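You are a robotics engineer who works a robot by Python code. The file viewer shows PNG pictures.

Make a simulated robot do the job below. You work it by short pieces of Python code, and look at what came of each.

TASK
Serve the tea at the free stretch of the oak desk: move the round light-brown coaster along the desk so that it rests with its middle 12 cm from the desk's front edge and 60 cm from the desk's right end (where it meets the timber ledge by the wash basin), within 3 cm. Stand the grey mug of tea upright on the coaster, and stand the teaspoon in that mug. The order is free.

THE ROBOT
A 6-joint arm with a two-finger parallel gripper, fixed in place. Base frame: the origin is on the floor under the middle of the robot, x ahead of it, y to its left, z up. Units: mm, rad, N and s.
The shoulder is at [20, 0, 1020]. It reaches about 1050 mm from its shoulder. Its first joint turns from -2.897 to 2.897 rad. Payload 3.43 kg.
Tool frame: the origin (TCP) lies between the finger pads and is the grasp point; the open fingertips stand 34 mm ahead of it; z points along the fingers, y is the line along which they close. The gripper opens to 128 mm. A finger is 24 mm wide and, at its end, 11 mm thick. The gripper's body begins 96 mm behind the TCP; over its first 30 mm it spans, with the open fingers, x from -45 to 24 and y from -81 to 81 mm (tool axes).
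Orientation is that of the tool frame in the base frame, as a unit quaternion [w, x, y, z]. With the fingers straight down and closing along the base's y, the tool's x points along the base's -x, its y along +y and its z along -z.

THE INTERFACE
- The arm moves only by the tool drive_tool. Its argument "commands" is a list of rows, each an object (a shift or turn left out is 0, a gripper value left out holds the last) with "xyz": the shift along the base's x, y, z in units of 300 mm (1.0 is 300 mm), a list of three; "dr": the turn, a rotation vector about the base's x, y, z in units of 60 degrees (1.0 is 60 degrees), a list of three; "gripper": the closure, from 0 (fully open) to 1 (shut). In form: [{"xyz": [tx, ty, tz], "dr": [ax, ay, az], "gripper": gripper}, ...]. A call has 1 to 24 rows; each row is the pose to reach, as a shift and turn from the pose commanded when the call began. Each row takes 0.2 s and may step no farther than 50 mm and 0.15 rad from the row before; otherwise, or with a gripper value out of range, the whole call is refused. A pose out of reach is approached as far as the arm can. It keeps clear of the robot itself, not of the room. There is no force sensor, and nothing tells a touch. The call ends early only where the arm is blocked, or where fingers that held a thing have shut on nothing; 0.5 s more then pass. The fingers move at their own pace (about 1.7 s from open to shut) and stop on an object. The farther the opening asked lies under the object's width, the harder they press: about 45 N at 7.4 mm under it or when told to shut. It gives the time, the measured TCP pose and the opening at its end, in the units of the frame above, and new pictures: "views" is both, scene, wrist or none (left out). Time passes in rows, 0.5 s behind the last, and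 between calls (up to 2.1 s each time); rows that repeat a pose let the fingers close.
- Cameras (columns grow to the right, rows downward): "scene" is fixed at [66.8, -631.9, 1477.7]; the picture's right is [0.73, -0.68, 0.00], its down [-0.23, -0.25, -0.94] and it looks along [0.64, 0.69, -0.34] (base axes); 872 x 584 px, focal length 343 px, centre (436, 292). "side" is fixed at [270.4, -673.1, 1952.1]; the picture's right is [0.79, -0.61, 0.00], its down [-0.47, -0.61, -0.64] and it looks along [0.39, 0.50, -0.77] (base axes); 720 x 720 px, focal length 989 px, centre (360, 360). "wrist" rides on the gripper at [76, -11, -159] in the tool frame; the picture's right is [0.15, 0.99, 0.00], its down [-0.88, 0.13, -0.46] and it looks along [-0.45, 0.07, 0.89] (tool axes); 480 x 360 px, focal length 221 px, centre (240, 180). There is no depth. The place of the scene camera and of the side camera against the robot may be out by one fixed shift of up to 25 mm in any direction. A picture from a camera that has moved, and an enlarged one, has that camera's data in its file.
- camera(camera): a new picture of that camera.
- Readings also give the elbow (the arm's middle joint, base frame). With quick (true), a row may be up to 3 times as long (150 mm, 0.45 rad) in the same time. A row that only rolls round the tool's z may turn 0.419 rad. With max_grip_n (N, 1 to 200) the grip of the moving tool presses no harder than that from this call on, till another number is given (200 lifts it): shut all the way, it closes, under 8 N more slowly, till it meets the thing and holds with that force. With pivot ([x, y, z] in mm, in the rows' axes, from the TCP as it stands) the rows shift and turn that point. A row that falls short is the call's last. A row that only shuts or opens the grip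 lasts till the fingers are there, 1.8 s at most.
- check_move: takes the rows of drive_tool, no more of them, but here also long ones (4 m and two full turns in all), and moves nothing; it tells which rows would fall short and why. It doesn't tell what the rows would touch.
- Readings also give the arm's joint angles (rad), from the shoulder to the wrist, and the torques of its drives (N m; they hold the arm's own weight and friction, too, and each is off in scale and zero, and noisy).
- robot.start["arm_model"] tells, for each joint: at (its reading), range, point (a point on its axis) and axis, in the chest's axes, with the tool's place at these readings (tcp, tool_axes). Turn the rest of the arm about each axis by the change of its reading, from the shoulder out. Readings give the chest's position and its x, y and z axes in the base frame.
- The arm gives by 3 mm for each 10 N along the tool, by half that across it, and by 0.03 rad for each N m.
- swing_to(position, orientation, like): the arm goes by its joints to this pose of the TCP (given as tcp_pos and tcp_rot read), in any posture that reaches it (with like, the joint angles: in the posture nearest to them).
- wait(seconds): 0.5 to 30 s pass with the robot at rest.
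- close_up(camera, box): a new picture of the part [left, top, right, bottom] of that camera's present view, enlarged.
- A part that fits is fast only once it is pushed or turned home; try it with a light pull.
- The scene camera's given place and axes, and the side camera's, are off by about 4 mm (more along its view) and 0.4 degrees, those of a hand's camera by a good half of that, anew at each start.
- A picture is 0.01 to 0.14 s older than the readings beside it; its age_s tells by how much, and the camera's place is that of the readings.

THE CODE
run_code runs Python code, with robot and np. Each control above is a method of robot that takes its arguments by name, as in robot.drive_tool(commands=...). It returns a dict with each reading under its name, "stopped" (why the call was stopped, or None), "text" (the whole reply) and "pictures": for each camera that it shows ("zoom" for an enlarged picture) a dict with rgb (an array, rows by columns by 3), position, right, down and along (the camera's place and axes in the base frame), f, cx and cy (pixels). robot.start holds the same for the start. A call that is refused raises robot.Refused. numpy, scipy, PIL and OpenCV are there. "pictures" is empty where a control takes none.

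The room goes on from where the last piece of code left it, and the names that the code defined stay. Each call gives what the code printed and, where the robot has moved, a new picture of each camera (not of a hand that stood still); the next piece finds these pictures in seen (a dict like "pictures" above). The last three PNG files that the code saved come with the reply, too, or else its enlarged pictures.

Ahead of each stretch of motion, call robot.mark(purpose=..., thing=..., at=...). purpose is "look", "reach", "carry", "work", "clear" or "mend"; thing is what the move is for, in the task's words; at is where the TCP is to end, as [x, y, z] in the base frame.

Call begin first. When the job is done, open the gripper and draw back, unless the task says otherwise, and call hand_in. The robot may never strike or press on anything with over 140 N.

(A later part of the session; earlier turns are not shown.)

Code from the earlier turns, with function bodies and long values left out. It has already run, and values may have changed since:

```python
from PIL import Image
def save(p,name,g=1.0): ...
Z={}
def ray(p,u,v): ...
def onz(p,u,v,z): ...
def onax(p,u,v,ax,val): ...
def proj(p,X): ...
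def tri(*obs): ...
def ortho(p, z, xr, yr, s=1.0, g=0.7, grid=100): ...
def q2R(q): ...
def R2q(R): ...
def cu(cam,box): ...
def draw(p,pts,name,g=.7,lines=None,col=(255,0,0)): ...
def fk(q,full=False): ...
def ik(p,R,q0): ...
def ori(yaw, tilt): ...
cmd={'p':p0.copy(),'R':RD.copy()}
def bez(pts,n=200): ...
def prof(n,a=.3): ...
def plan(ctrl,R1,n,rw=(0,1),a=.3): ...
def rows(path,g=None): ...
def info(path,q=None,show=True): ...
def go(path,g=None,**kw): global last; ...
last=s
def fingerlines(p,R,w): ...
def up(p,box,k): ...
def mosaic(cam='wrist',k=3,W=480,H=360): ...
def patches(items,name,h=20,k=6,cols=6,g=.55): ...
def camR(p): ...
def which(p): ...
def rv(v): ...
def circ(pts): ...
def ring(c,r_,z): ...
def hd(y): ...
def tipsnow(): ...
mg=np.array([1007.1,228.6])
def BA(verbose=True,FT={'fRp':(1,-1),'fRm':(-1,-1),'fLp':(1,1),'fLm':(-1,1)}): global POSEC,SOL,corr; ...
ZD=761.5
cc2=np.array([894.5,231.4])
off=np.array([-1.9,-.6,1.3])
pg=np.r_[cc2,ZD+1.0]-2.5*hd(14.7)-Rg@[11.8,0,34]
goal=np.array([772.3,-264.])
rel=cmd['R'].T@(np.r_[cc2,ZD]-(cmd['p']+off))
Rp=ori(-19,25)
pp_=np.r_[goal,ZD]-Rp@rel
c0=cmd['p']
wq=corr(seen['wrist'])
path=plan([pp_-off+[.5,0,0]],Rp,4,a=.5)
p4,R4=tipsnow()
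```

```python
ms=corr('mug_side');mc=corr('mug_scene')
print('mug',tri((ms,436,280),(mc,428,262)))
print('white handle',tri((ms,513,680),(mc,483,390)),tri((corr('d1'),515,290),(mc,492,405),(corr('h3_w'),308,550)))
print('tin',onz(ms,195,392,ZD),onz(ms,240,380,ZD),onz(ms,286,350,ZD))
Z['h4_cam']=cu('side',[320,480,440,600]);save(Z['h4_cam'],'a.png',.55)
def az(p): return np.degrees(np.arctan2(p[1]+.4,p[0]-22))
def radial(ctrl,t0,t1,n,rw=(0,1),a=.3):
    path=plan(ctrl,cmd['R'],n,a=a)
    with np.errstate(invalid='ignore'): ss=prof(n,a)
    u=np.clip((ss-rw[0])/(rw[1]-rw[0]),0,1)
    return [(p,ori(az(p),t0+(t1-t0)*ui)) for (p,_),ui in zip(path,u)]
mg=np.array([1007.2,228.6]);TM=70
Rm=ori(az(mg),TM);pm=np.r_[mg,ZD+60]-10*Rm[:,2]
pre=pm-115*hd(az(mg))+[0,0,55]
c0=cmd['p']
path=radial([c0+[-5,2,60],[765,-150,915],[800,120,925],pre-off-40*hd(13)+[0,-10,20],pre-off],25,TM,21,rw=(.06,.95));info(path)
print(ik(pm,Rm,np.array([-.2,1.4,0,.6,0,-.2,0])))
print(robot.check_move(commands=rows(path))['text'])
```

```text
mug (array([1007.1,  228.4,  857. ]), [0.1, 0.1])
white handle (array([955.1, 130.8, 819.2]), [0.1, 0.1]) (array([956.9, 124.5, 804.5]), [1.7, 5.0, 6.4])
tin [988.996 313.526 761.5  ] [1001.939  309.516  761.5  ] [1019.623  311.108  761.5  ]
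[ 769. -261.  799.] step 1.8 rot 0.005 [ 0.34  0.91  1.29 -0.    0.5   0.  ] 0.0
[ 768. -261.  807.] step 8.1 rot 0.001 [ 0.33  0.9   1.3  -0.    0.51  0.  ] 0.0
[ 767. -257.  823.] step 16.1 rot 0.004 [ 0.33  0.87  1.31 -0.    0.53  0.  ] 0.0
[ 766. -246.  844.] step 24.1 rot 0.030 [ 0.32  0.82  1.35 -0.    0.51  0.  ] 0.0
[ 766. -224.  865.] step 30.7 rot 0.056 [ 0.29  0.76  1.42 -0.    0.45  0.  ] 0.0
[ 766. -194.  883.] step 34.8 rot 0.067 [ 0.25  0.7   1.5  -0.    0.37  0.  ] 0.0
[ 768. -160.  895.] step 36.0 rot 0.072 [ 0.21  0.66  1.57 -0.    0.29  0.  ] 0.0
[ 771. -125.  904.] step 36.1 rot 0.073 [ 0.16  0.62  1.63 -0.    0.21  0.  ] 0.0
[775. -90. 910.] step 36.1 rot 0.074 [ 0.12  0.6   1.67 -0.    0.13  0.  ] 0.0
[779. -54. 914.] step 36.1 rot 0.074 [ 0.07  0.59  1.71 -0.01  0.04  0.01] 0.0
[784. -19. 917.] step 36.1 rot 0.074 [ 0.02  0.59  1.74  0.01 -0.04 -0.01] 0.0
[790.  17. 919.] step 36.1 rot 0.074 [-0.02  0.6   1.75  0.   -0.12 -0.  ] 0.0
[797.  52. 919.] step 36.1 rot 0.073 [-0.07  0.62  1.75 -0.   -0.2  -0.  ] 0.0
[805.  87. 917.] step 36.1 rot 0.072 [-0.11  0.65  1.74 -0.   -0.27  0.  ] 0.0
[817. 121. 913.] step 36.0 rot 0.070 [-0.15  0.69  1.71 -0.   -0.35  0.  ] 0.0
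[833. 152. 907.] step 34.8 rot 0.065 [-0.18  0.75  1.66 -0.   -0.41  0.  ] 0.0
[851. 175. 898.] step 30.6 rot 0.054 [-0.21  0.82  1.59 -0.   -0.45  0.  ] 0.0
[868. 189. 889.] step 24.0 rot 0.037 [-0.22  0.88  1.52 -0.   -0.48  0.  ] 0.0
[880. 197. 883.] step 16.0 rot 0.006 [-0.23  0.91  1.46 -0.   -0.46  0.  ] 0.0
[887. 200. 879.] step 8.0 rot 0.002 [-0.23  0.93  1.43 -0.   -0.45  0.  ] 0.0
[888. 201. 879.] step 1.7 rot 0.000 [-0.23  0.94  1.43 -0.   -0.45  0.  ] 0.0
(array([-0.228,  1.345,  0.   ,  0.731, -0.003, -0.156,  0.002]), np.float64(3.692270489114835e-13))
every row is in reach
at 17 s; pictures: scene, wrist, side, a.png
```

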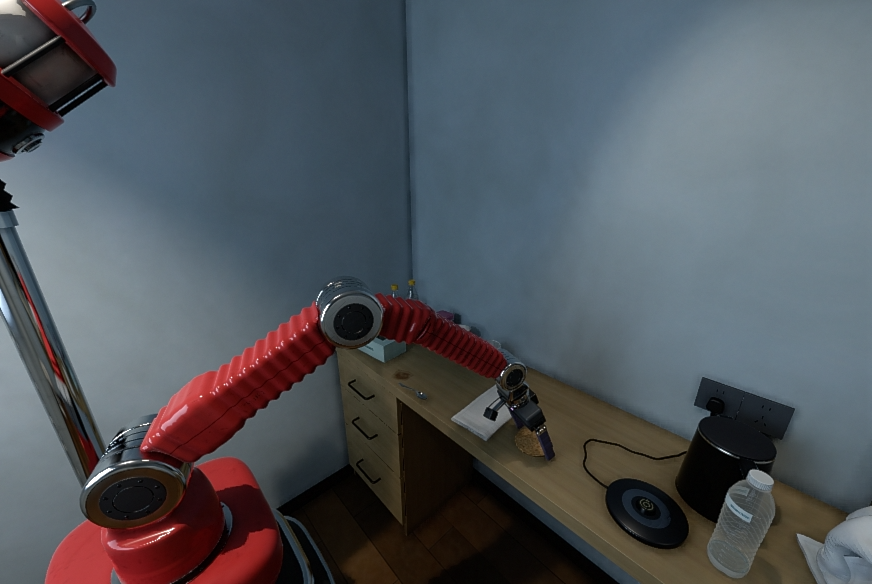

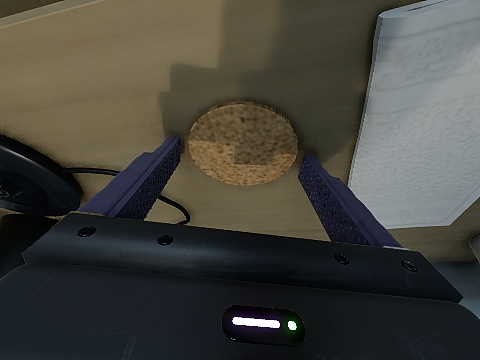

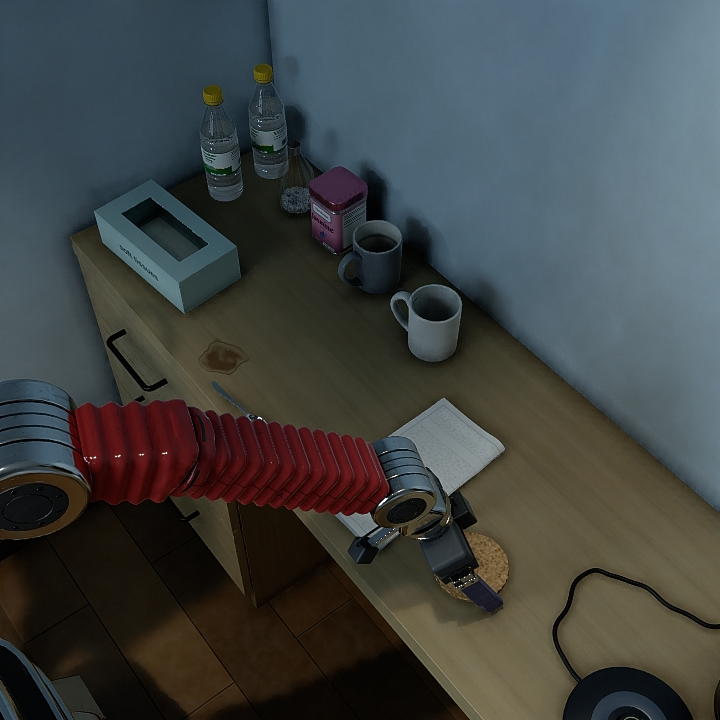

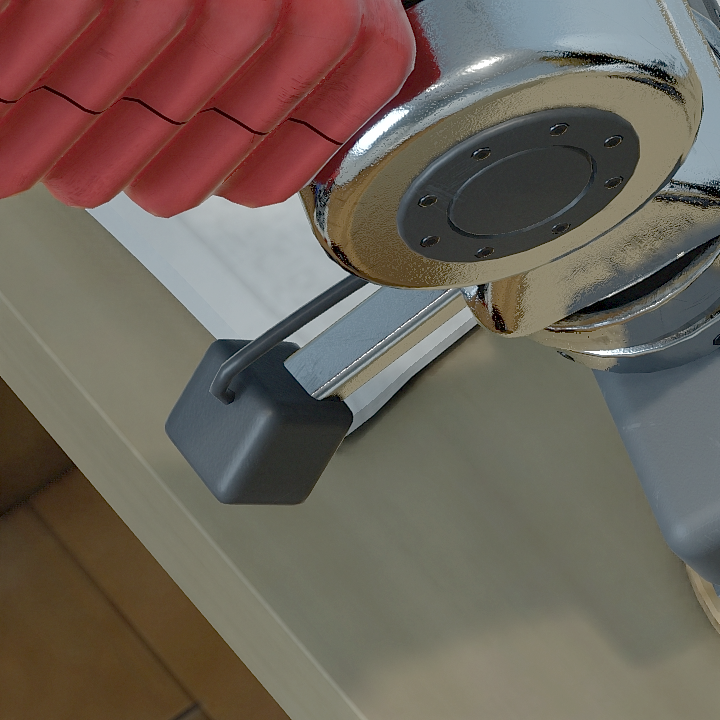

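```python
for a_,b_ in [((165,428),(170,183)),((301,505),(242,219))]:
    X,e=tri((corr('h4_cam'),*a_),(corr('h4_scene'),*b_));Xt=R4.T@(X-p4);print(Xt,e,(pm+Rm@Xt)[2]-ZD)
robot.mark(purpose='reach',thing='grey mug of tea',at=pm.tolist())
go(path,g=[None]*5+[1-102/128]*16)
p5,R5=tipsnow()
Z['h5_side']=cu('side',[260,190,440,370]);Z['h5_w']=mosaic(k=2)
draw(corr('h5_side'),[],'a.png',.6,[ring(mg,39.4,857)])
draw(corr('h5_w'),[],'b.png',.6,[ring(mg,39.4,857),ring(mg,38,ZD+2)]+fingerlines(pm,Rm,102))
```

```text
[  97.695   -4.296 -175.93 ] [0.5, 0.5] 31.78838775850511
[  82.44   -23.943 -158.337] [0.8, 0.8] 40.10695123766959
t: 21.2
tcp_pos: [886.9, 202.8, 879.6]
tcp_rot: [0.57, -0.092, 0.814, 0.066]
width: 100.9
joint angles: [-0.229, 0.932, 0.0, 1.433, 0.002, -0.445, 0.003]
joint torques: [0.08, -30.55, -1.12, -10.41, 0.05, -1.31, -0.1]
elbow: [352.7, 80.4, 1226.2]
joints allow a turn about the tool's z of: [2.967, -2.967]
chest position: [0.6, -0.4, 1018.2]
chest axes: [[1.0, 0.0, -0.0005], [0.0, 1.0, 0.0], [0.0005, 0.0, 1.0]]
stopped None pos err [-1.033  1.764  0.98 ] rot err [ 0.003  0.    -0.002]
low corners [925.375 159.966 856.575] [902.678 258.28  856.834]
fk [886.568 201.189 881.009]
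at 21 s; pictures: scene, wrist, side, a.png, b.png
```

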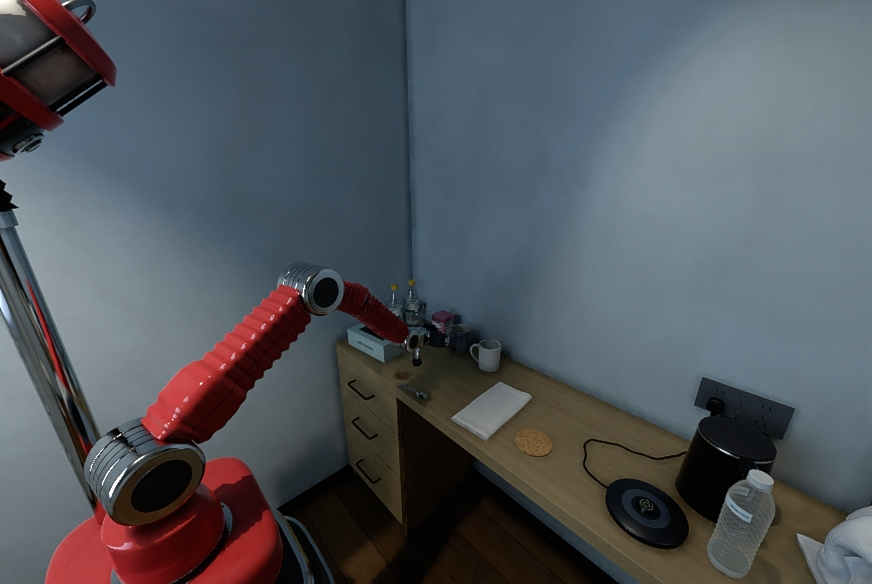

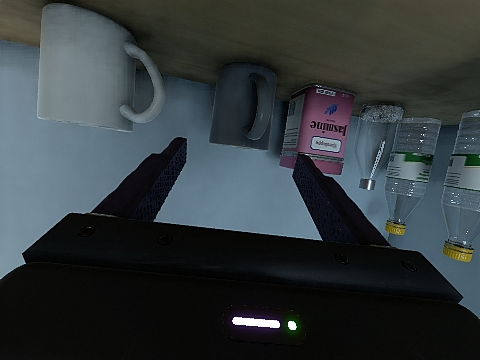

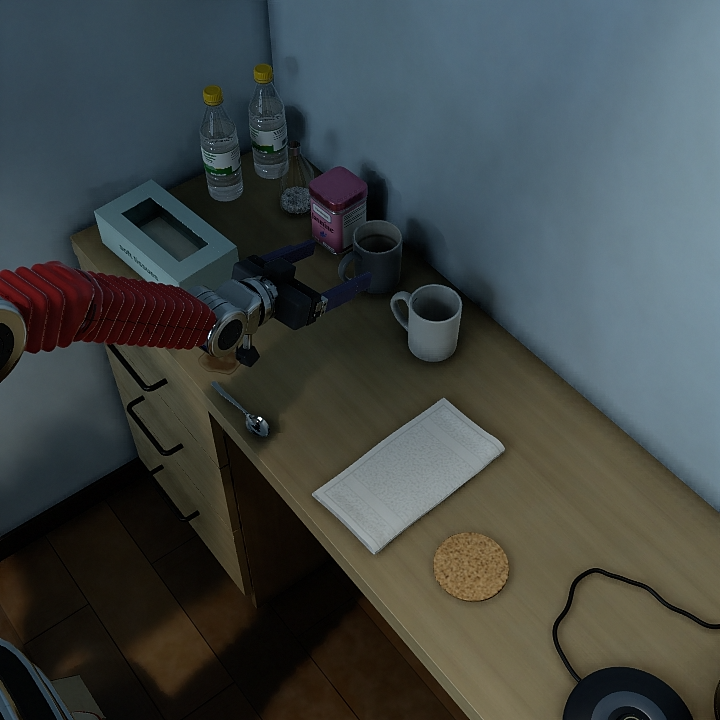

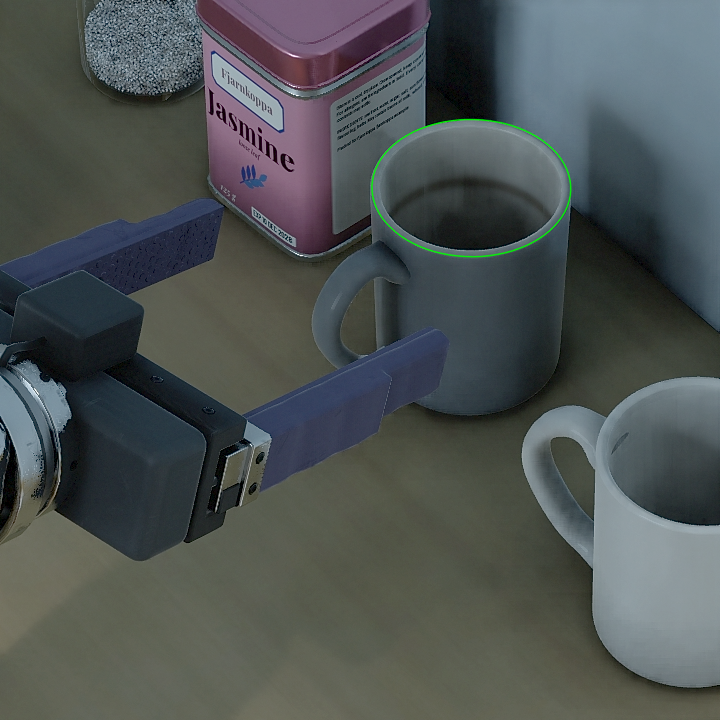

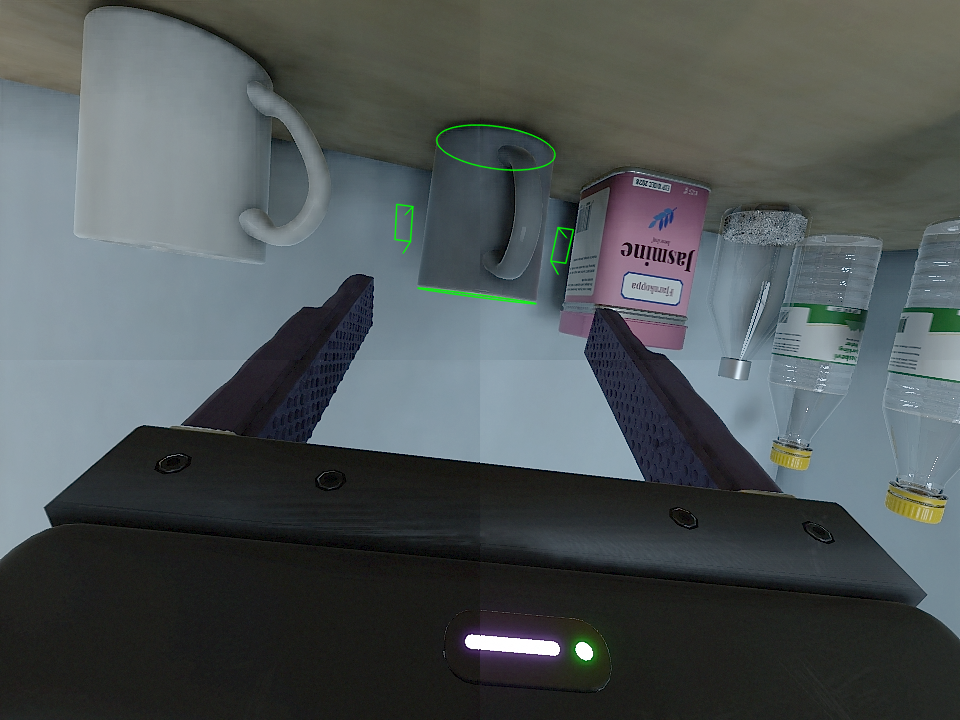

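```python
off=np.array([-1.8,0,1.2])
path=radial([(cmd['p']+pm-off)/2+[0,0,-6],pm-off],TM,TM,9,a=.45);info(path)
robot.mark(purpose='reach',thing='grey mug of tea',at=pm.tolist())
go(path)
Z['h6_side']=cu('side',[260,190,440,370]);Z['co2_side']=cu('side',[411,506,531,626]);Z['h6_w']=mosaic(k=2)
draw(corr('h6_side'),[],'a.png',.6,[ring(mg,39.4,857)])
draw(corr('co2_side'),[],'b.png',.7,[ring(goal,50,767)])
draw(corr('h6_w'),[],'c.png',.6,[ring(mg,39.4,857),ring(mg,38,ZD+2)])
```

```text
[890. 201. 877.] step 2.3 rot 0.000 [-0.23  0.94  1.42 -0.   -0.44  0.  ] 0.0
[898. 203. 873.] step 9.6 rot 0.000 [-0.23  0.97  1.38 -0.   -0.43  0.  ] 0.0
[913. 207. 864.] step 17.5 rot 0.000 [-0.23  1.02  1.3  -0.   -0.4   0.  ] 0.0
[933. 211. 854.] step 22.6 rot 0.000 [-0.23  1.08  1.2  -0.   -0.36  0.  ] 0.0
[953. 216. 844.] step 23.6 rot 0.000 [-0.23  1.15  1.08 -0.   -0.31  0.  ] 0.0
[973. 220. 835.] step 22.5 rot 0.000 [-0.23  1.23  0.94 -0.   -0.25  0.  ] 0.0
[989. 224. 828.] step 17.5 rot 0.000 [-0.23  1.3   0.82 -0.   -0.2   0.  ] 0.0
[998. 226. 824.] step 9.6 rot 0.000 [-0.23  1.34  0.73 -0.   -0.16  0.  ] 0.0
[1000.  226.  824.] step 2.2 rot 0.000 [-0.23  1.36  0.71 -0.   -0.15  0.  ] 0.0
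t: 23.3
tcp_pos: [995.9, 227.6, 825.4]
tcp_rot: [0.569, -0.092, 0.814, 0.066]
width: 100.9
joint angles: [-0.229, 1.339, 0.0, 0.742, 0.005, -0.159, -0.002]
joint torques: [0.41, -35.89, -0.97, -11.4, -0.09, -1.32, -0.03]
elbow: [407.4, 89.3, 1072.8]
joints allow a turn about the tool's z of: [2.967, -2.967]
chest position: [0.7, -0.4, 1018.2]
chest axes: [[1.0, 0.0, -0.0006], [0.0, 1.0, 0.0], [0.0006, 0.0, 1.0]]
stopped None pos err [-3.947  1.128  1.68 ] rot err [ 0.002  0.002 -0.001]
at 23 s; pictures: scene, wrist, side, a.png, b.png, c.png
```

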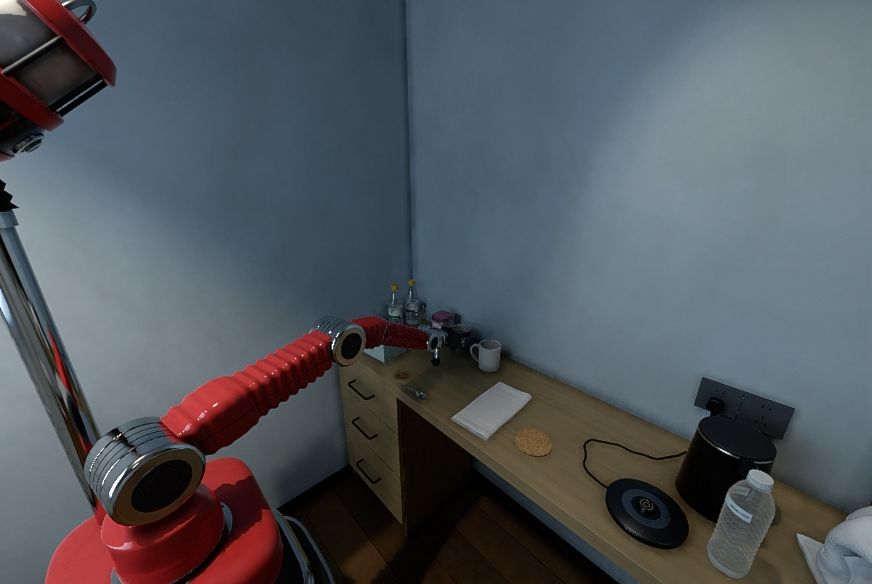

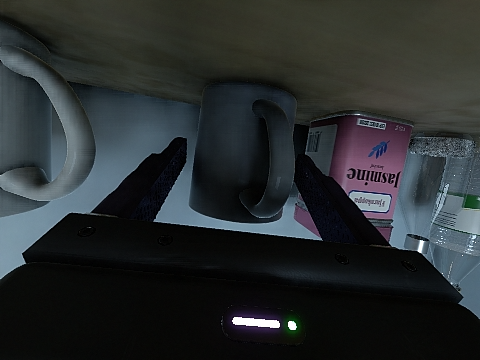

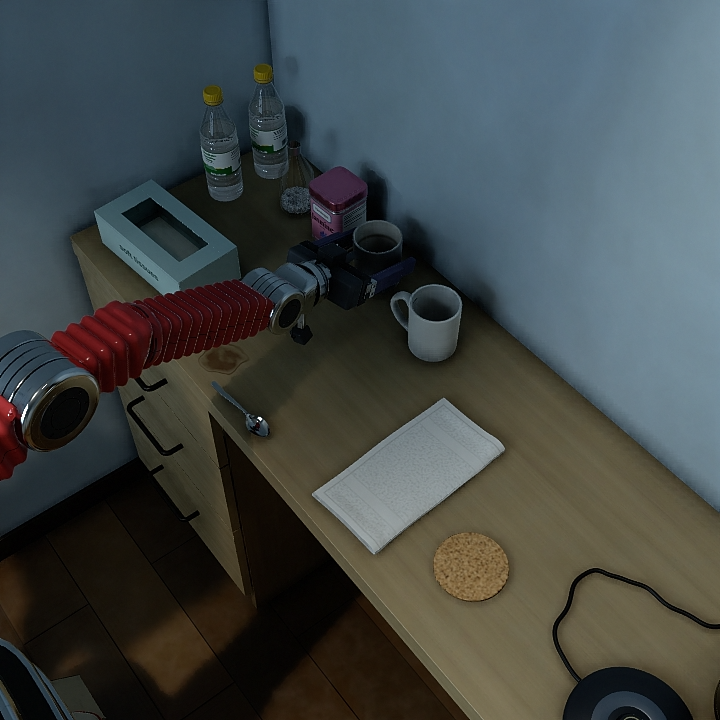

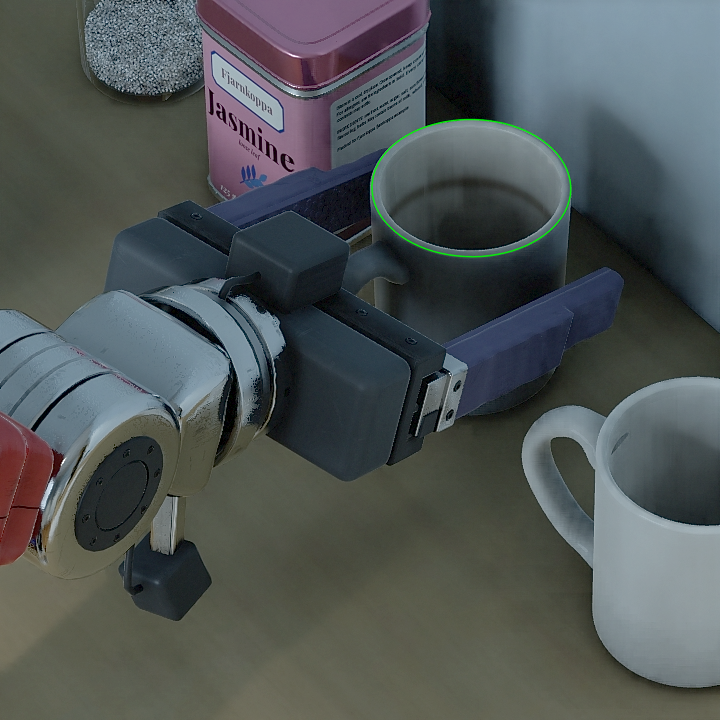

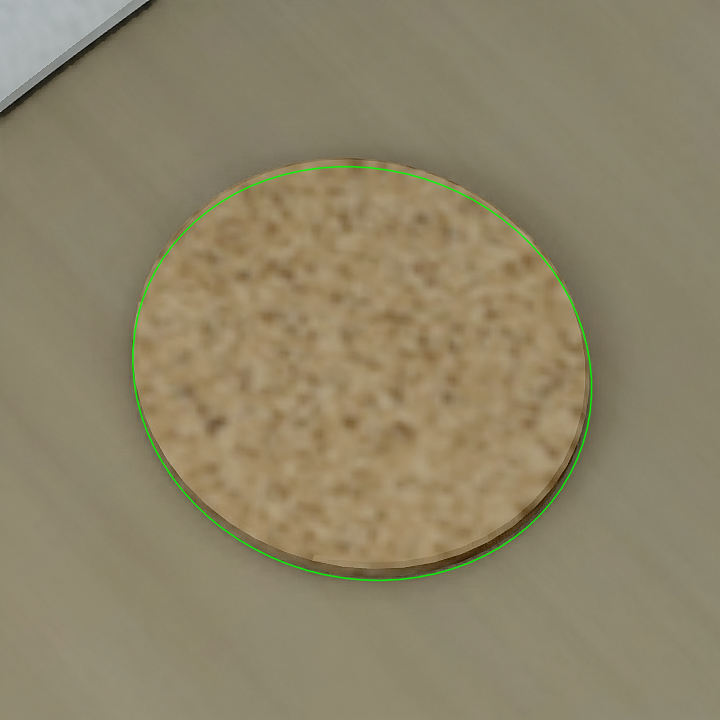

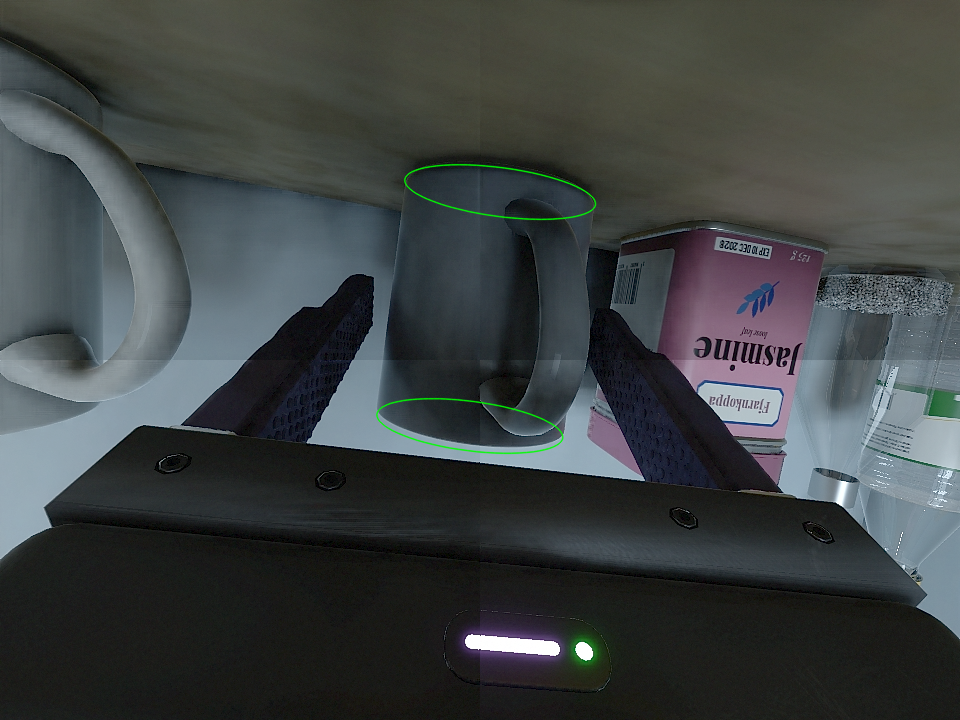

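```python
robot.mark(purpose='reach',thing='grey mug of tea',at=pm.tolist())
go([(cmd['p'],cmd['R'])],g=1.0,max_grip_n=35)
Z['h7_side']=cu('side',[305,190,425,310]);Z['h7_w']=cu('wrist',[130,65,370,245])
draw(corr('h7_side'),[],'a.png',.6,[ring(mg,39.4,857)]);save(Z['h7_w'],'b.png',.5)
pgm=cmd['p'].copy();Rgm=cmd['R'].copy()
```

```text
t: 25.5
tcp_pos: [995.8, 227.6, 825.6]
tcp_rot: [0.568, -0.093, 0.815, 0.067]
width: 78.5
joint angles: [-0.23, 1.337, 0.0, 0.744, 0.01, -0.161, -0.007]
joint torques: [0.06, -36.74, -1.09, -12.89, 0.03, -1.59, -0.15]
elbow: [407.4, 89.3, 1072.8]
joints allow a turn about the tool's z of: [2.967, -2.967]
chest position: [0.7, -0.4, 1018.2]
chest axes: [[1.0, 0.0, -0.0006], [0.0, 1.0, 0.0], [0.0006, 0.0, 1.0]]
stopped None pos err [-4.047  1.128  1.88 ] rot err [0.003 0.005 0.002]
at 26 s; pictures: scene, wrist, side, a.png, b.png
```

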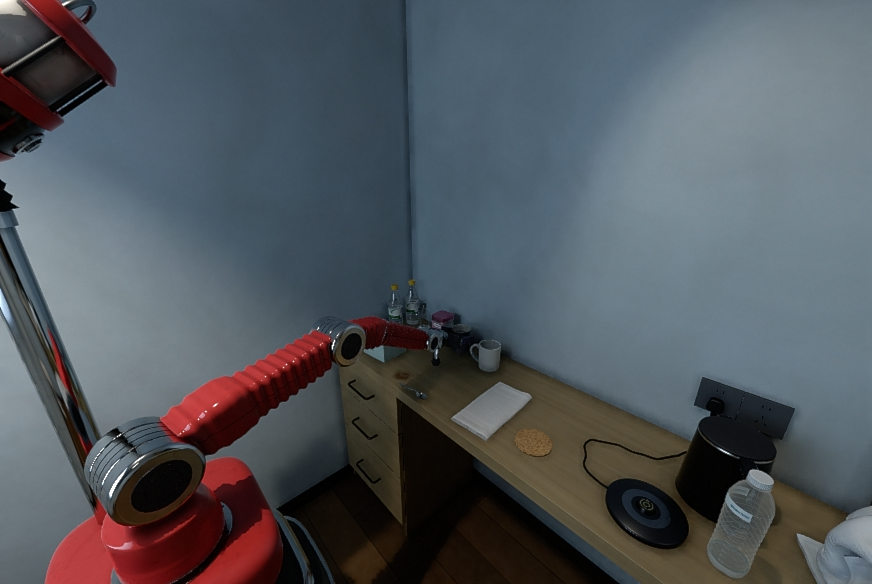

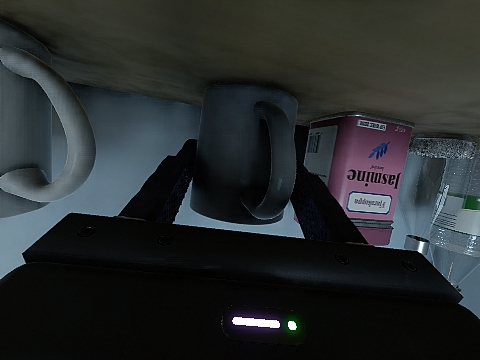

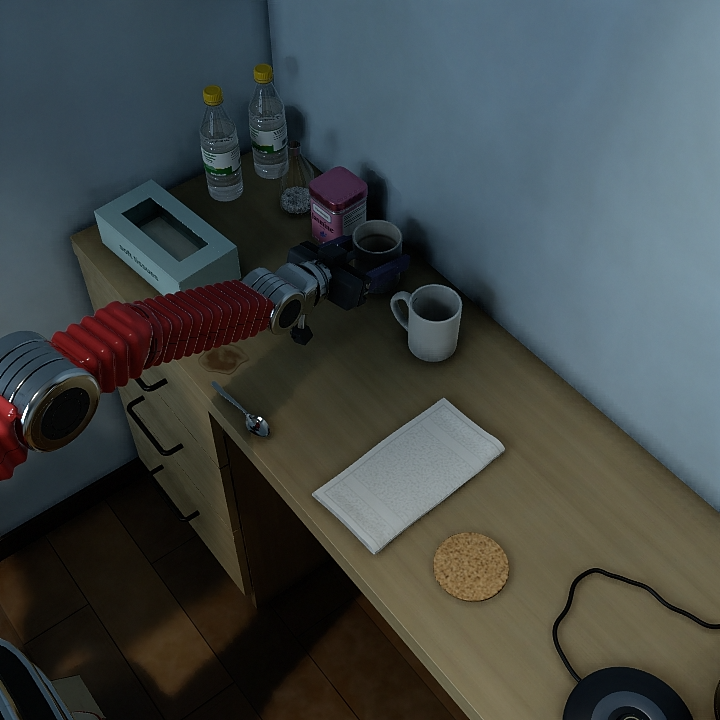

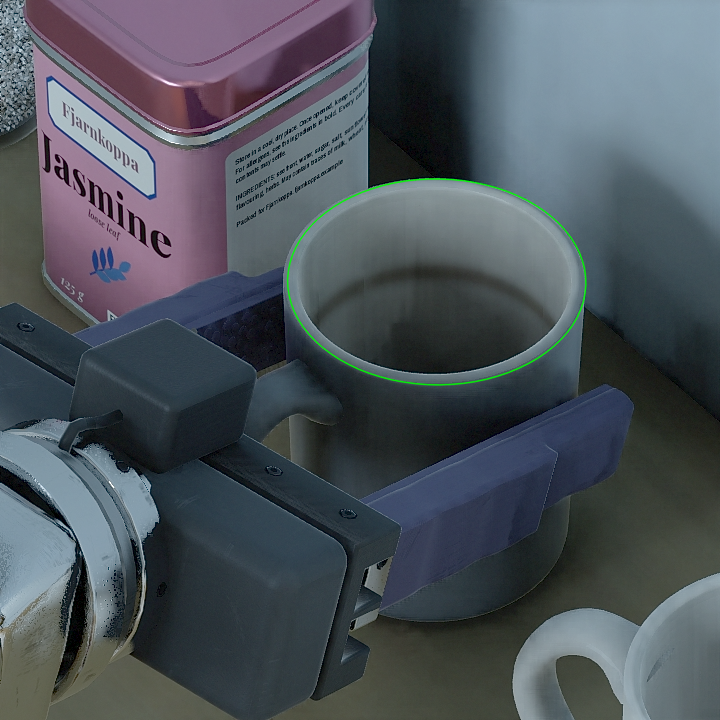

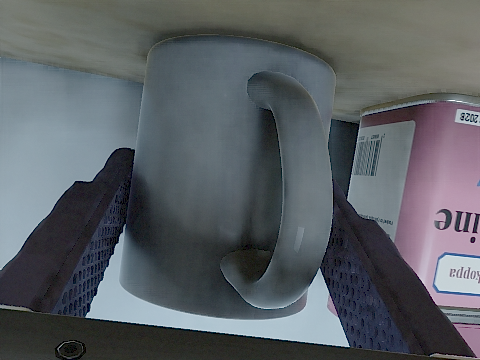

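```python
co=np.array([772.8,-262.7])
relm=Rgm.T@(np.r_[mg+[-.3,.7],ZD]-(pgm+[-2.6,.6,1.4]))
Rq=ori(az(co),TM);pq=np.r_[co,ZD+6]-Rq@relm
offq=np.array([-2.3,.7,1.4])
c0=cmd['p'];h=hd(13)
path=radial([c0-6*h+[0,0,28],c0-110*h+[0,0,46],[800,135,872],[775,-110,872],pq-offq+[0,12,42],pq-offq+[0,0,16]],TM,TM,24,a=.33);info(path)
print('gap',min(min(np.linalg.norm((p+R@[0,y,z])[:2]-[955,131]),np.linalg.norm((p+R@[0,y,z])[:2]-[984,61])-40) for p,R in path for y,z in[(-52,34),(-57,0),(-57,-50),(-64,-96),(0,52),(-28,40)]))
print(robot.check_move(commands=rows(path))['text'])
robot.mark(purpose='carry',thing='grey mug of tea',at=pq.tolist())
go(path)
Z['h8_side']=cu('side',[400,470,550,620]);Z['h8_w']=cu('wrist',[130,30,370,245]);Z['h8_scene']=cu('scene',[460,370,605,467])
mnow=np.array(last['tcp_pos'])+q2R(last['tcp_rot'])@relm;print(mnow)
draw(corr('h8_side'),[],'a.png',.6,[ring(mnow,39.4,mnow[2]+95.5),ring(co,50,767)]);draw(corr('h8_scene'),[],'b.png',.6,[ring(mnow,39.4,mnow[2]+95.5),ring(mnow,38,mnow[2]+2),ring(co,50,767)])
save(np.hstack([Z['h7_w']['rgb'],cu('wrist',[130,65,370,245])['rgb'],Z['h8_w']['rgb']]),'c.png',.55)
```

```text
[1000.  226.  825.] step 1.3 rot 0.000 [-0.23  1.35  0.72 -0.   -0.15  0.  ] 0.0
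[997. 226. 831.] step 6.0 rot 0.000 [-0.23  1.33  0.75 -0.   -0.16  0.  ] 0.0
[990. 224. 840.] step 12.1 rot 0.000 [-0.23  1.28  0.82 -0.   -0.18  0.  ] 0.0
[974. 220. 849.] step 18.9 rot 0.000 [-0.23  1.21  0.95 -0.   -0.24  0.  ] 0.0
[951. 213. 857.] step 25.3 rot 0.001 [-0.23  1.12  1.1  -0.   -0.31  0.  ] 0.0
[922. 204. 863.] step 30.8 rot 0.003 [-0.22  1.04  1.26 -0.   -0.38  0.  ] 0.0
[890. 191. 867.] step 34.6 rot 0.006 [-0.22  0.96  1.42 -0.   -0.46  0.  ] 0.0
[859. 172. 870.] step 36.5 rot 0.013 [-0.2   0.89  1.56 -0.   -0.53  0.  ] 0.0
[833. 146. 871.] step 36.7 rot 0.025 [-0.18  0.83  1.68 -0.   -0.59  0.  ] 0.0
[815. 114. 872.] step 36.8 rot 0.035 [-0.14  0.79  1.76 -0.   -0.64  0.  ] 0.0
[803.  80. 872.] step 36.8 rot 0.042 [-0.1   0.77  1.82 -0.   -0.67 -0.  ] 0.0
[795.  44. 872.] step 36.8 rot 0.045 [-0.06  0.75  1.86 -0.   -0.69 -0.  ] 0.0
[789.   7. 872.] step 36.8 rot 0.047 [-0.01  0.74  1.88  0.   -0.7  -0.  ] 0.0
[784. -29. 872.] step 36.8 rot 0.048 [ 0.04  0.74  1.89  0.   -0.71 -0.  ] 0.0
[780. -66. 872.] step 36.8 rot 0.048 [ 0.09  0.73  1.9   0.   -0.71 -0.  ] 0.0
[ 777. -103.  872.] step 36.8 rot 0.048 [ 0.13  0.73  1.9   0.   -0.71 -0.  ] 0.0
[ 774. -139.  872.] step 36.6 rot 0.048 [ 0.18  0.74  1.89  0.   -0.71 -0.  ] 0.0
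[ 771. -173.  871.] step 34.6 rot 0.045 [ 0.23  0.75  1.87  0.   -0.7  -0.  ] 0.0
[ 769. -204.  869.] step 30.7 rot 0.039 [ 0.26  0.76  1.85  0.   -0.69 -0.  ] 0.0
[ 767. -229.  865.] step 25.2 rot 0.031 [ 0.3   0.78  1.83  0.   -0.69 -0.  ] 0.0
[ 766. -246.  858.] step 18.7 rot 0.022 [ 0.32  0.79  1.82  0.   -0.69 -0.  ] 0.0
[ 766. -256.  852.] step 12.0 rot 0.012 [ 0.33  0.81  1.8   0.   -0.7  -0.  ] 0.0
[ 766. -260.  847.] step 5.8 rot 0.004 [ 0.33  0.82  1.8   0.   -0.7  -0.  ] 0.0
[ 766. -260.  846.] step 1.3 rot 0.001 [ 0.33  0.83  1.8   0.   -0.7  -0.  ] 0.0
gap 26.657715044884256
every row is in reach
t: 30.6
tcp_pos: [763.7, -260.9, 847.3]
tcp_rot: [0.566, 0.135, 0.808, -0.095]
width: 78.5
joint angles: [0.337, 0.817, 0.0, 1.806, -0.005, -0.707, 0.002]
joint torques: [-0.2, -29.98, -1.08, -9.62, 0.1, -1.97, -0.08]
elbow: [322.9, -103.3, 1263.0]
joints allow a turn about the tool's z of: [2.967, -2.967]
chest position: [0.6, -0.4, 1018.2]
chest axes: [[1.0, 0.0, -0.0005], [0.0, 1.0, 0.0], [0.0005, 0.0, 1.0]]
stopped None pos err [-2.052 -0.778  1.58 ] rot err [-0.001 -0.     0.004]
[ 773.079 -264.189  783.685]
at 31 s; pictures: scene, wrist, side, a.png, b.png, c.png
```

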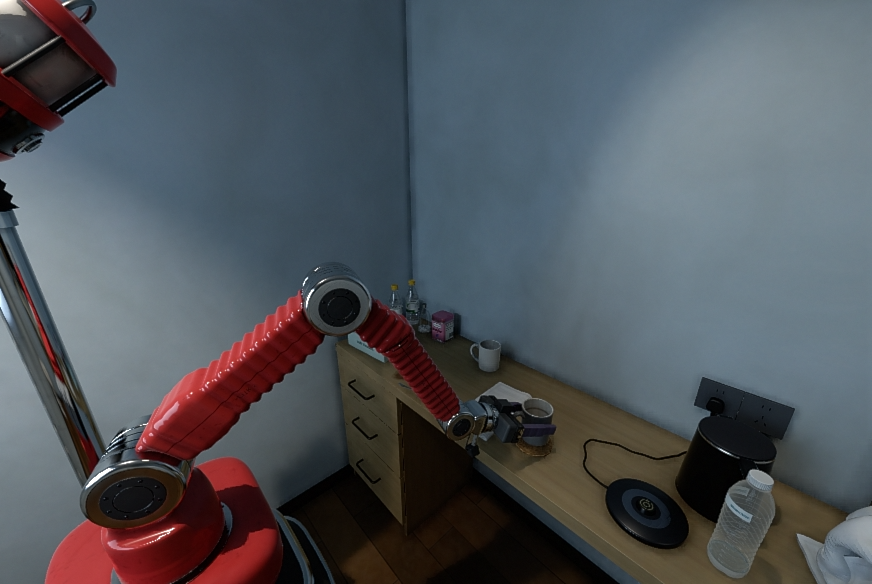

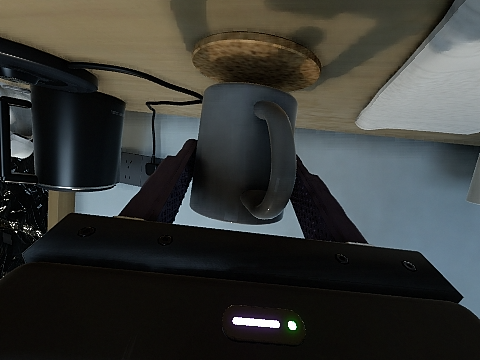

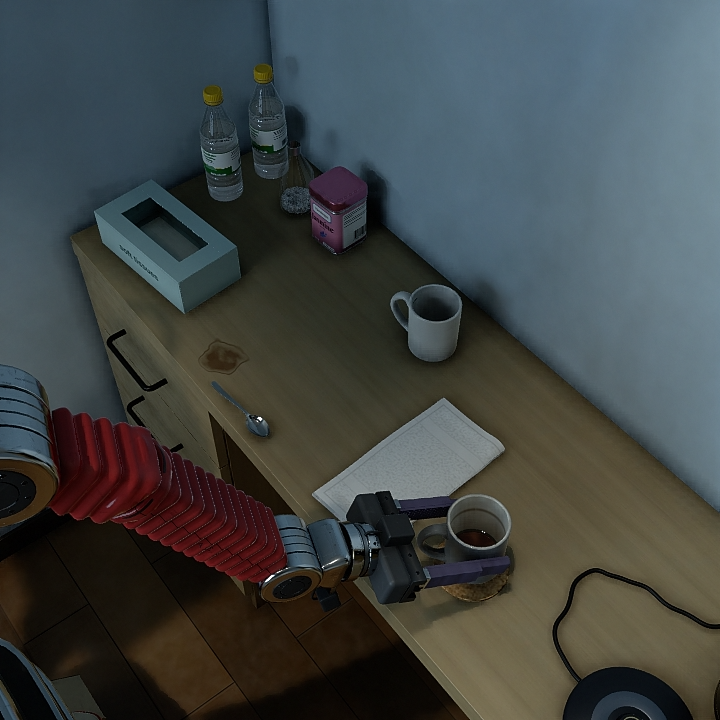

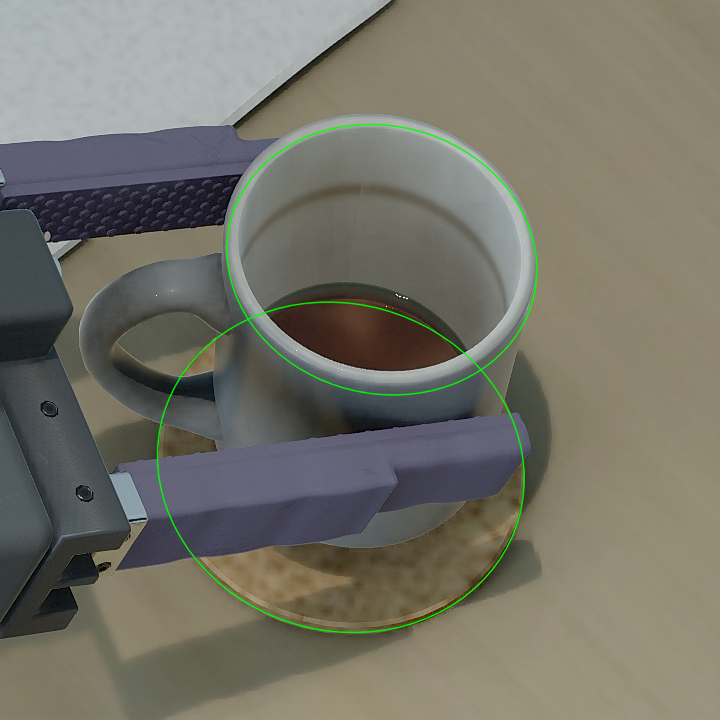

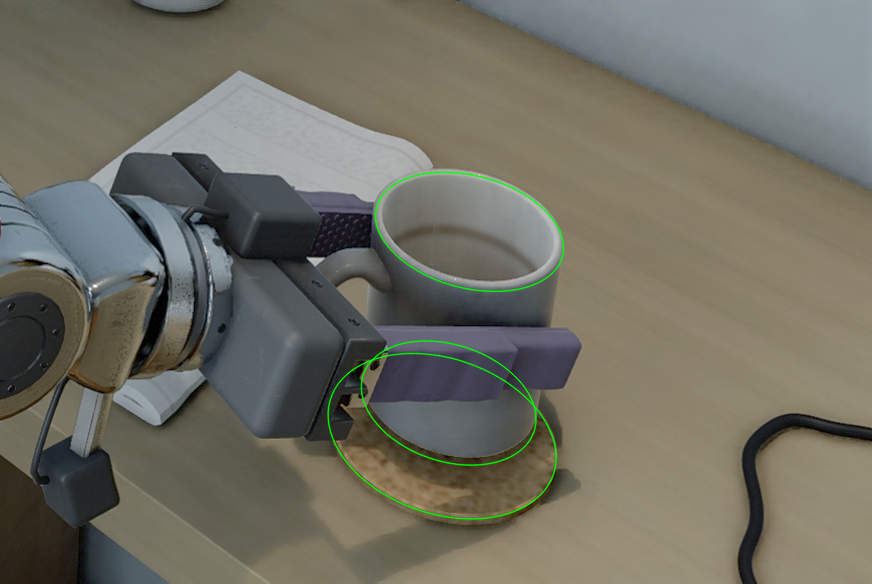

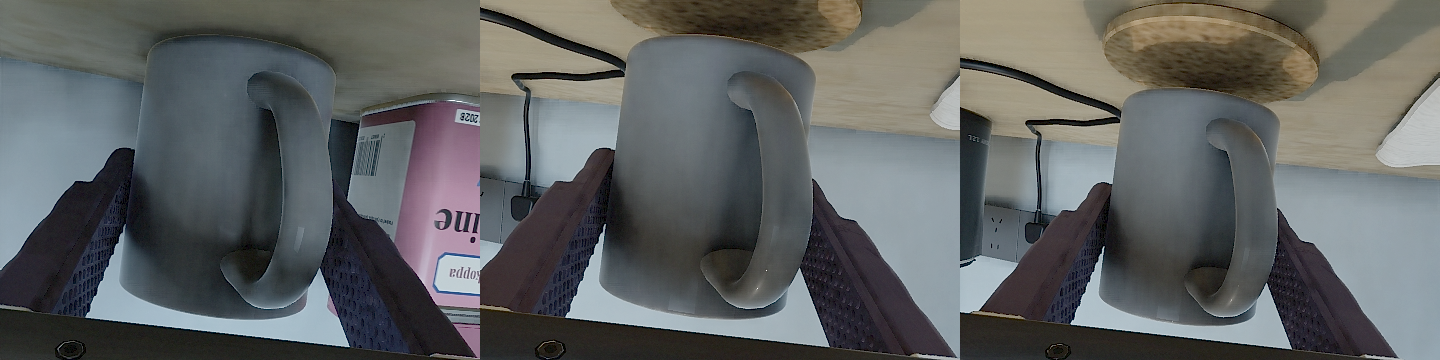

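```python
Z['h8_ledge']=cu('wrist',[0,80,160,240])
path=[(p,cmd['R']) for p,_ in plan([pq-offq+[0,0,-.4]],cmd['R'],5,a=.5)]
robot.mark(purpose='carry',thing='grey mug of tea',at=pq.tolist())
go(path)
a_=cu('wrist',[180,50,320,155])
robot.mark(purpose='clear',thing='grey mug of tea',at=pq.tolist())
go([(cmd['p'],cmd['R'])],g=1-108/128)
b_=cu('wrist',[180,50,320,155])
save(np.hstack([a_['rgb'],b_['rgb'],Z['h8_ledge']['rgb']]),'a.png',.55)
Z['sp_side2']=cu('side',[185,350,305,470]);Z['sp_scene2']=cu('scene',[360,330,505,427])
save(Z['sp_side2'],'b.png',.6);Z['sp_scene_u']=up(Z['sp_scene'],(215,300,435,440),5);save(Z['sp_scene_u'],'c.png',.6)
```

```text
t: 31.8
tcp_pos: [765.9, -260.2, 829.7]
tcp_rot: [0.567, 0.135, 0.807, -0.095]
width: 78.5
joint angles: [0.337, 0.853, 0.0, 1.794, -0.005, -0.731, 0.002]
joint torques: [0.15, -30.11, -1.0, -9.69, -0.06, -2.1, -0.01]
elbow: [327.9, -109.7, 1252.1]
joints allow a turn about the tool's z of: [2.967, -2.967]
chest position: [0.7, -0.4, 1018.2]
chest axes: [[1.0, 0.0, -0.0006], [0.0, 1.0, 0.0], [0.0006, 0.0, 1.0]]
stopped None pos err [ 0.148 -0.078  0.38 ] rot err [-0.001 -0.003  0.004]
t: 33.4
tcp_pos: [763.7, -259.1, 830.3]
tcp_rot: [0.566, 0.135, 0.807, -0.096]
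width: 108.6
joint angles: [0.337, 0.853, 0.0, 1.798, -0.005, -0.733, 0.002]
joint torques: [-0.11, -27.44, -1.04, -7.9, 0.08, -1.32, -0.1]
elbow: [327.9, -109.7, 1252.1]
joints allow a turn about the tool's z of: [2.967, -2.967]
chest position: [0.6, -0.4, 1018.2]
chest axes: [[1.0, 0.0, -0.0005], [0.0, 1.0, 0.0], [0.0005, 0.0, 1.0]]
stopped None pos err [-2.052  1.022  0.98 ] rot err [-0.003 -0.001  0.003]
at 33 s; pictures: scene, wrist, side, a.png, b.png, c.png
```

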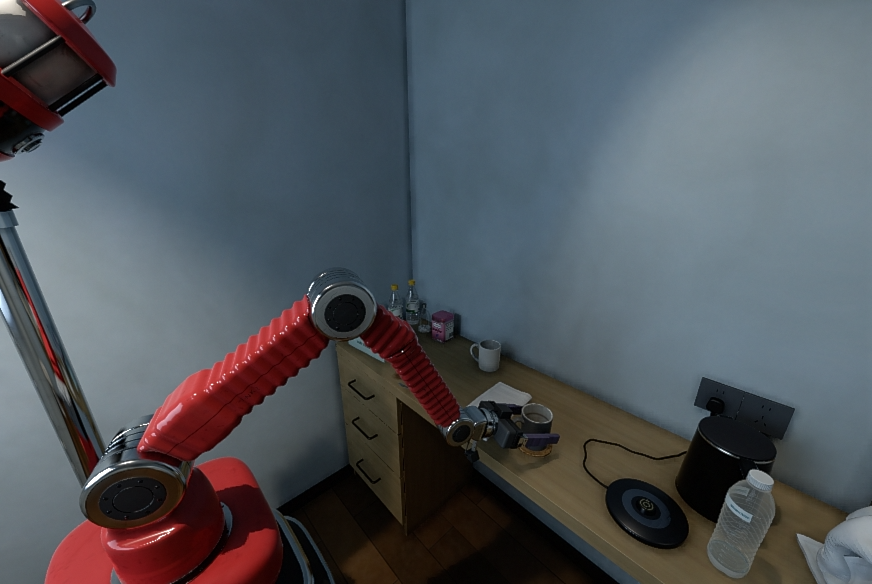

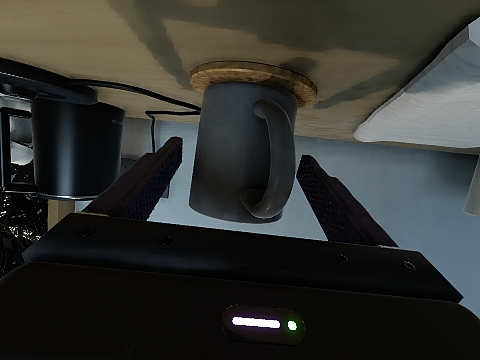

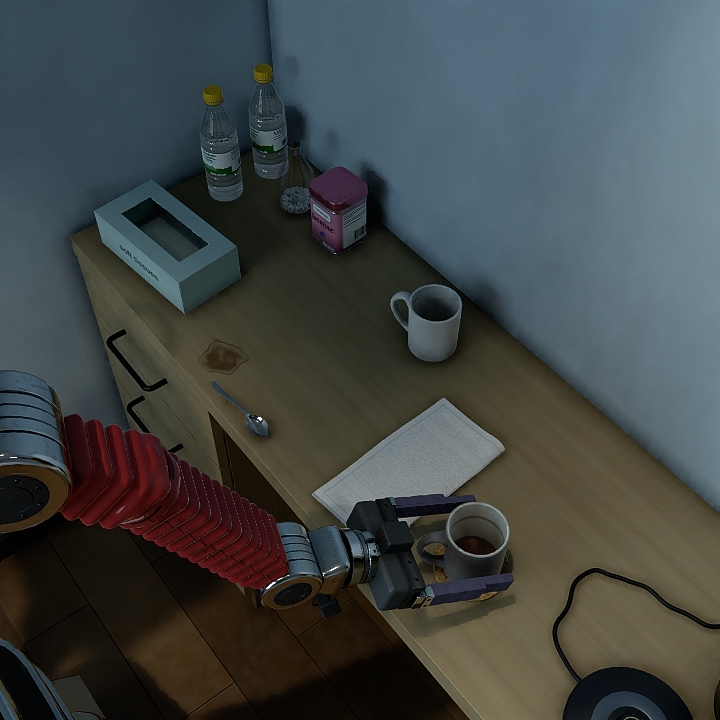

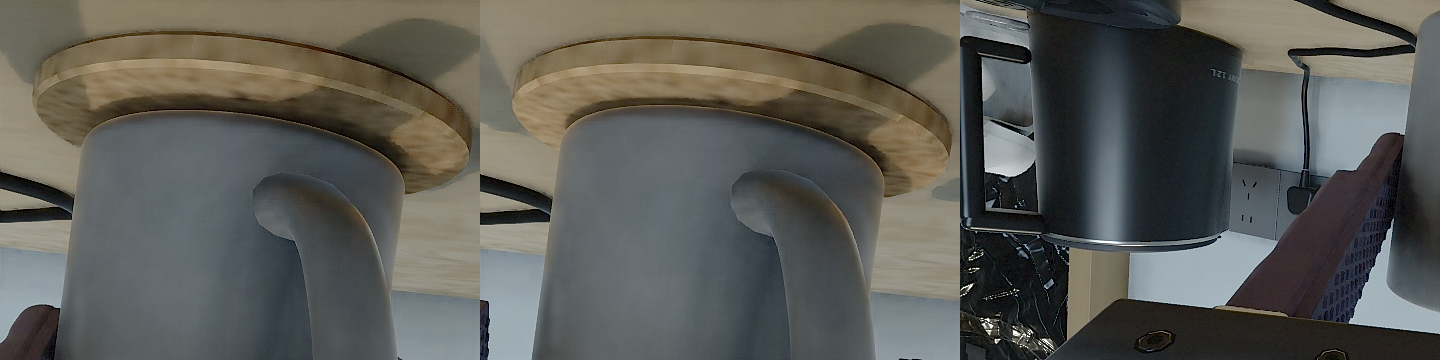

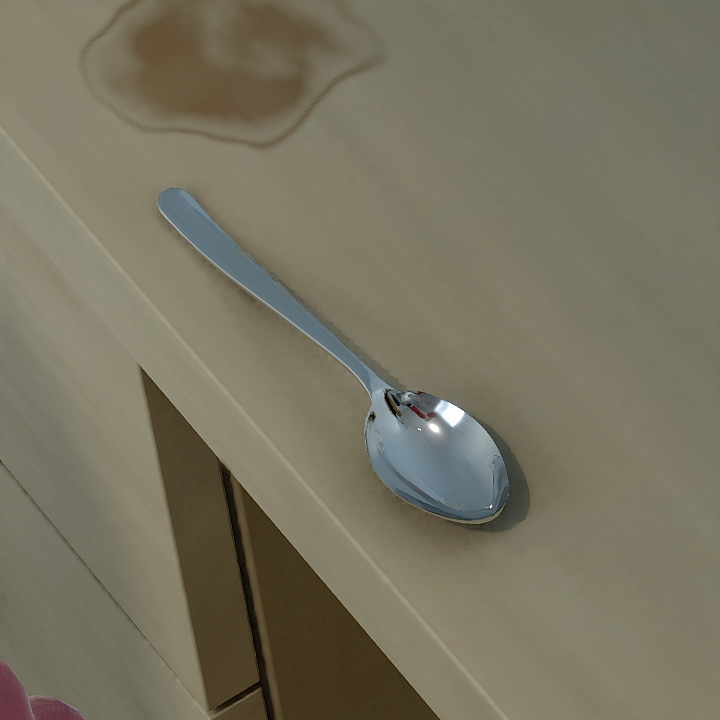

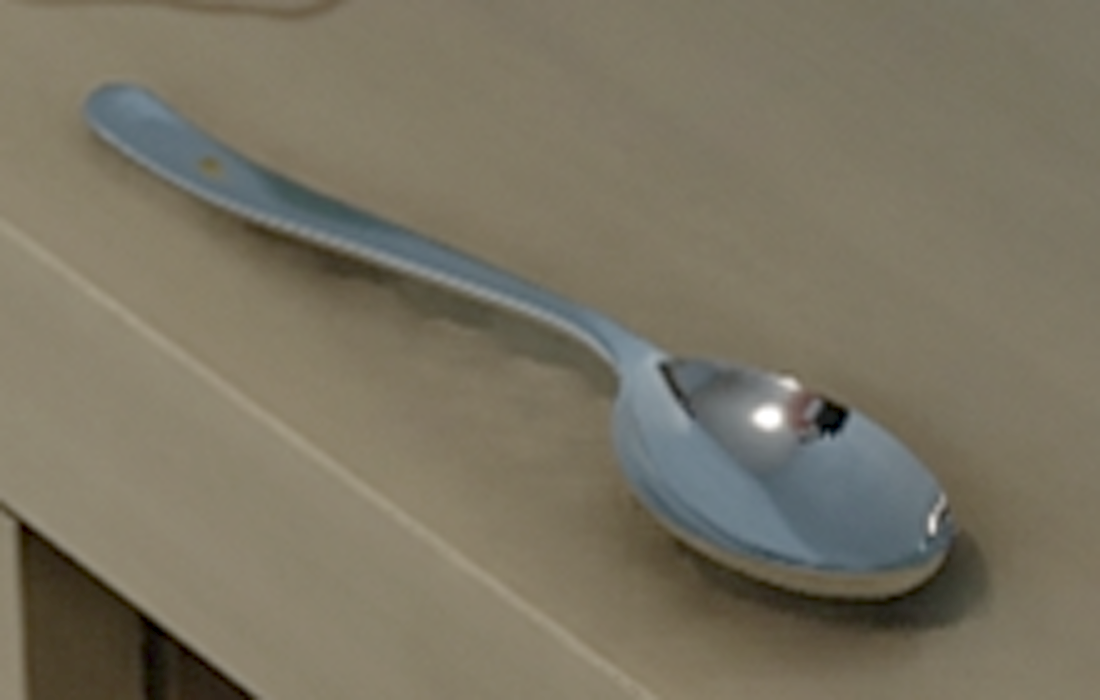

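```python
print('ledge',onax(corr('h8_ledge'),1129-960,275,0,1101))
a_=corr('sp_side');b_=corr('sp_scene_u')
T0,e0=tri((a_,165,191),(b_,98,92));T1,e1=tri((a_,497,515),(b_,938,558));Tn,en=tri((a_,379,390),(b_,638,360));print(T0,e0,Tn,en,T1,e1)
def onplane(p,u,v,X,n):
    o,d=ray(p,u,v);return o+d*((X-o)@n)/(d@n)
sd_=T1-T0;sd_[2]=0;L=np.linalg.norm(sd_);sd_/=L;nn=np.cross([0,0,1],sd_);print(L,np.degrees(np.arctan2(sd_[1],sd_[0])))
for p,pts in((a_,[(165,191),(195,226),(215,246),(235,264),(290,307),(335,346),(365,376),(380,391)]),(b_,[(98,92),(140,130),(190,163),(235,186),(280,205),(400,250),(520,295),(590,325),(640,360)])):
    print([(round(float((onplane(p,u,v,T0,nn)-T0)@sd_),1),round(float(onplane(p,u,v,T0,nn)[2]-ZD),1)) for u,v in pts])
Image.fromarray(ortho(a_,ZD+3,(640,710),(60,230),7,grid=10)).save('a.png')
```

```text
ledge [1101.    -865.729 1050.402]
[673.9 211.2 763. ] [0.2, 0.2] [678.4 118.8 773. ] [0.4, 0.4] [680.   70.6 772.6] [0.3, 0.3]
140.73226353612026 -87.51575240650011
[(-0.3, 1.3), (12.4, -0.7), (21.2, -0.3), (30.1, 1.0), (54.9, 8.0), (74.4, 11.6), (86.9, 12.1), (93.1, 12.3)]
[(0.2, 1.5), (7.7, -0.0), (16.7, -0.1), (24.7, 0.7), (32.7, 2.1), (53.7, 6.5), (74.1, 10.8), (85.8, 12.7), (94.0, 12.3)]
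at 33 s; pictures: a.png
```

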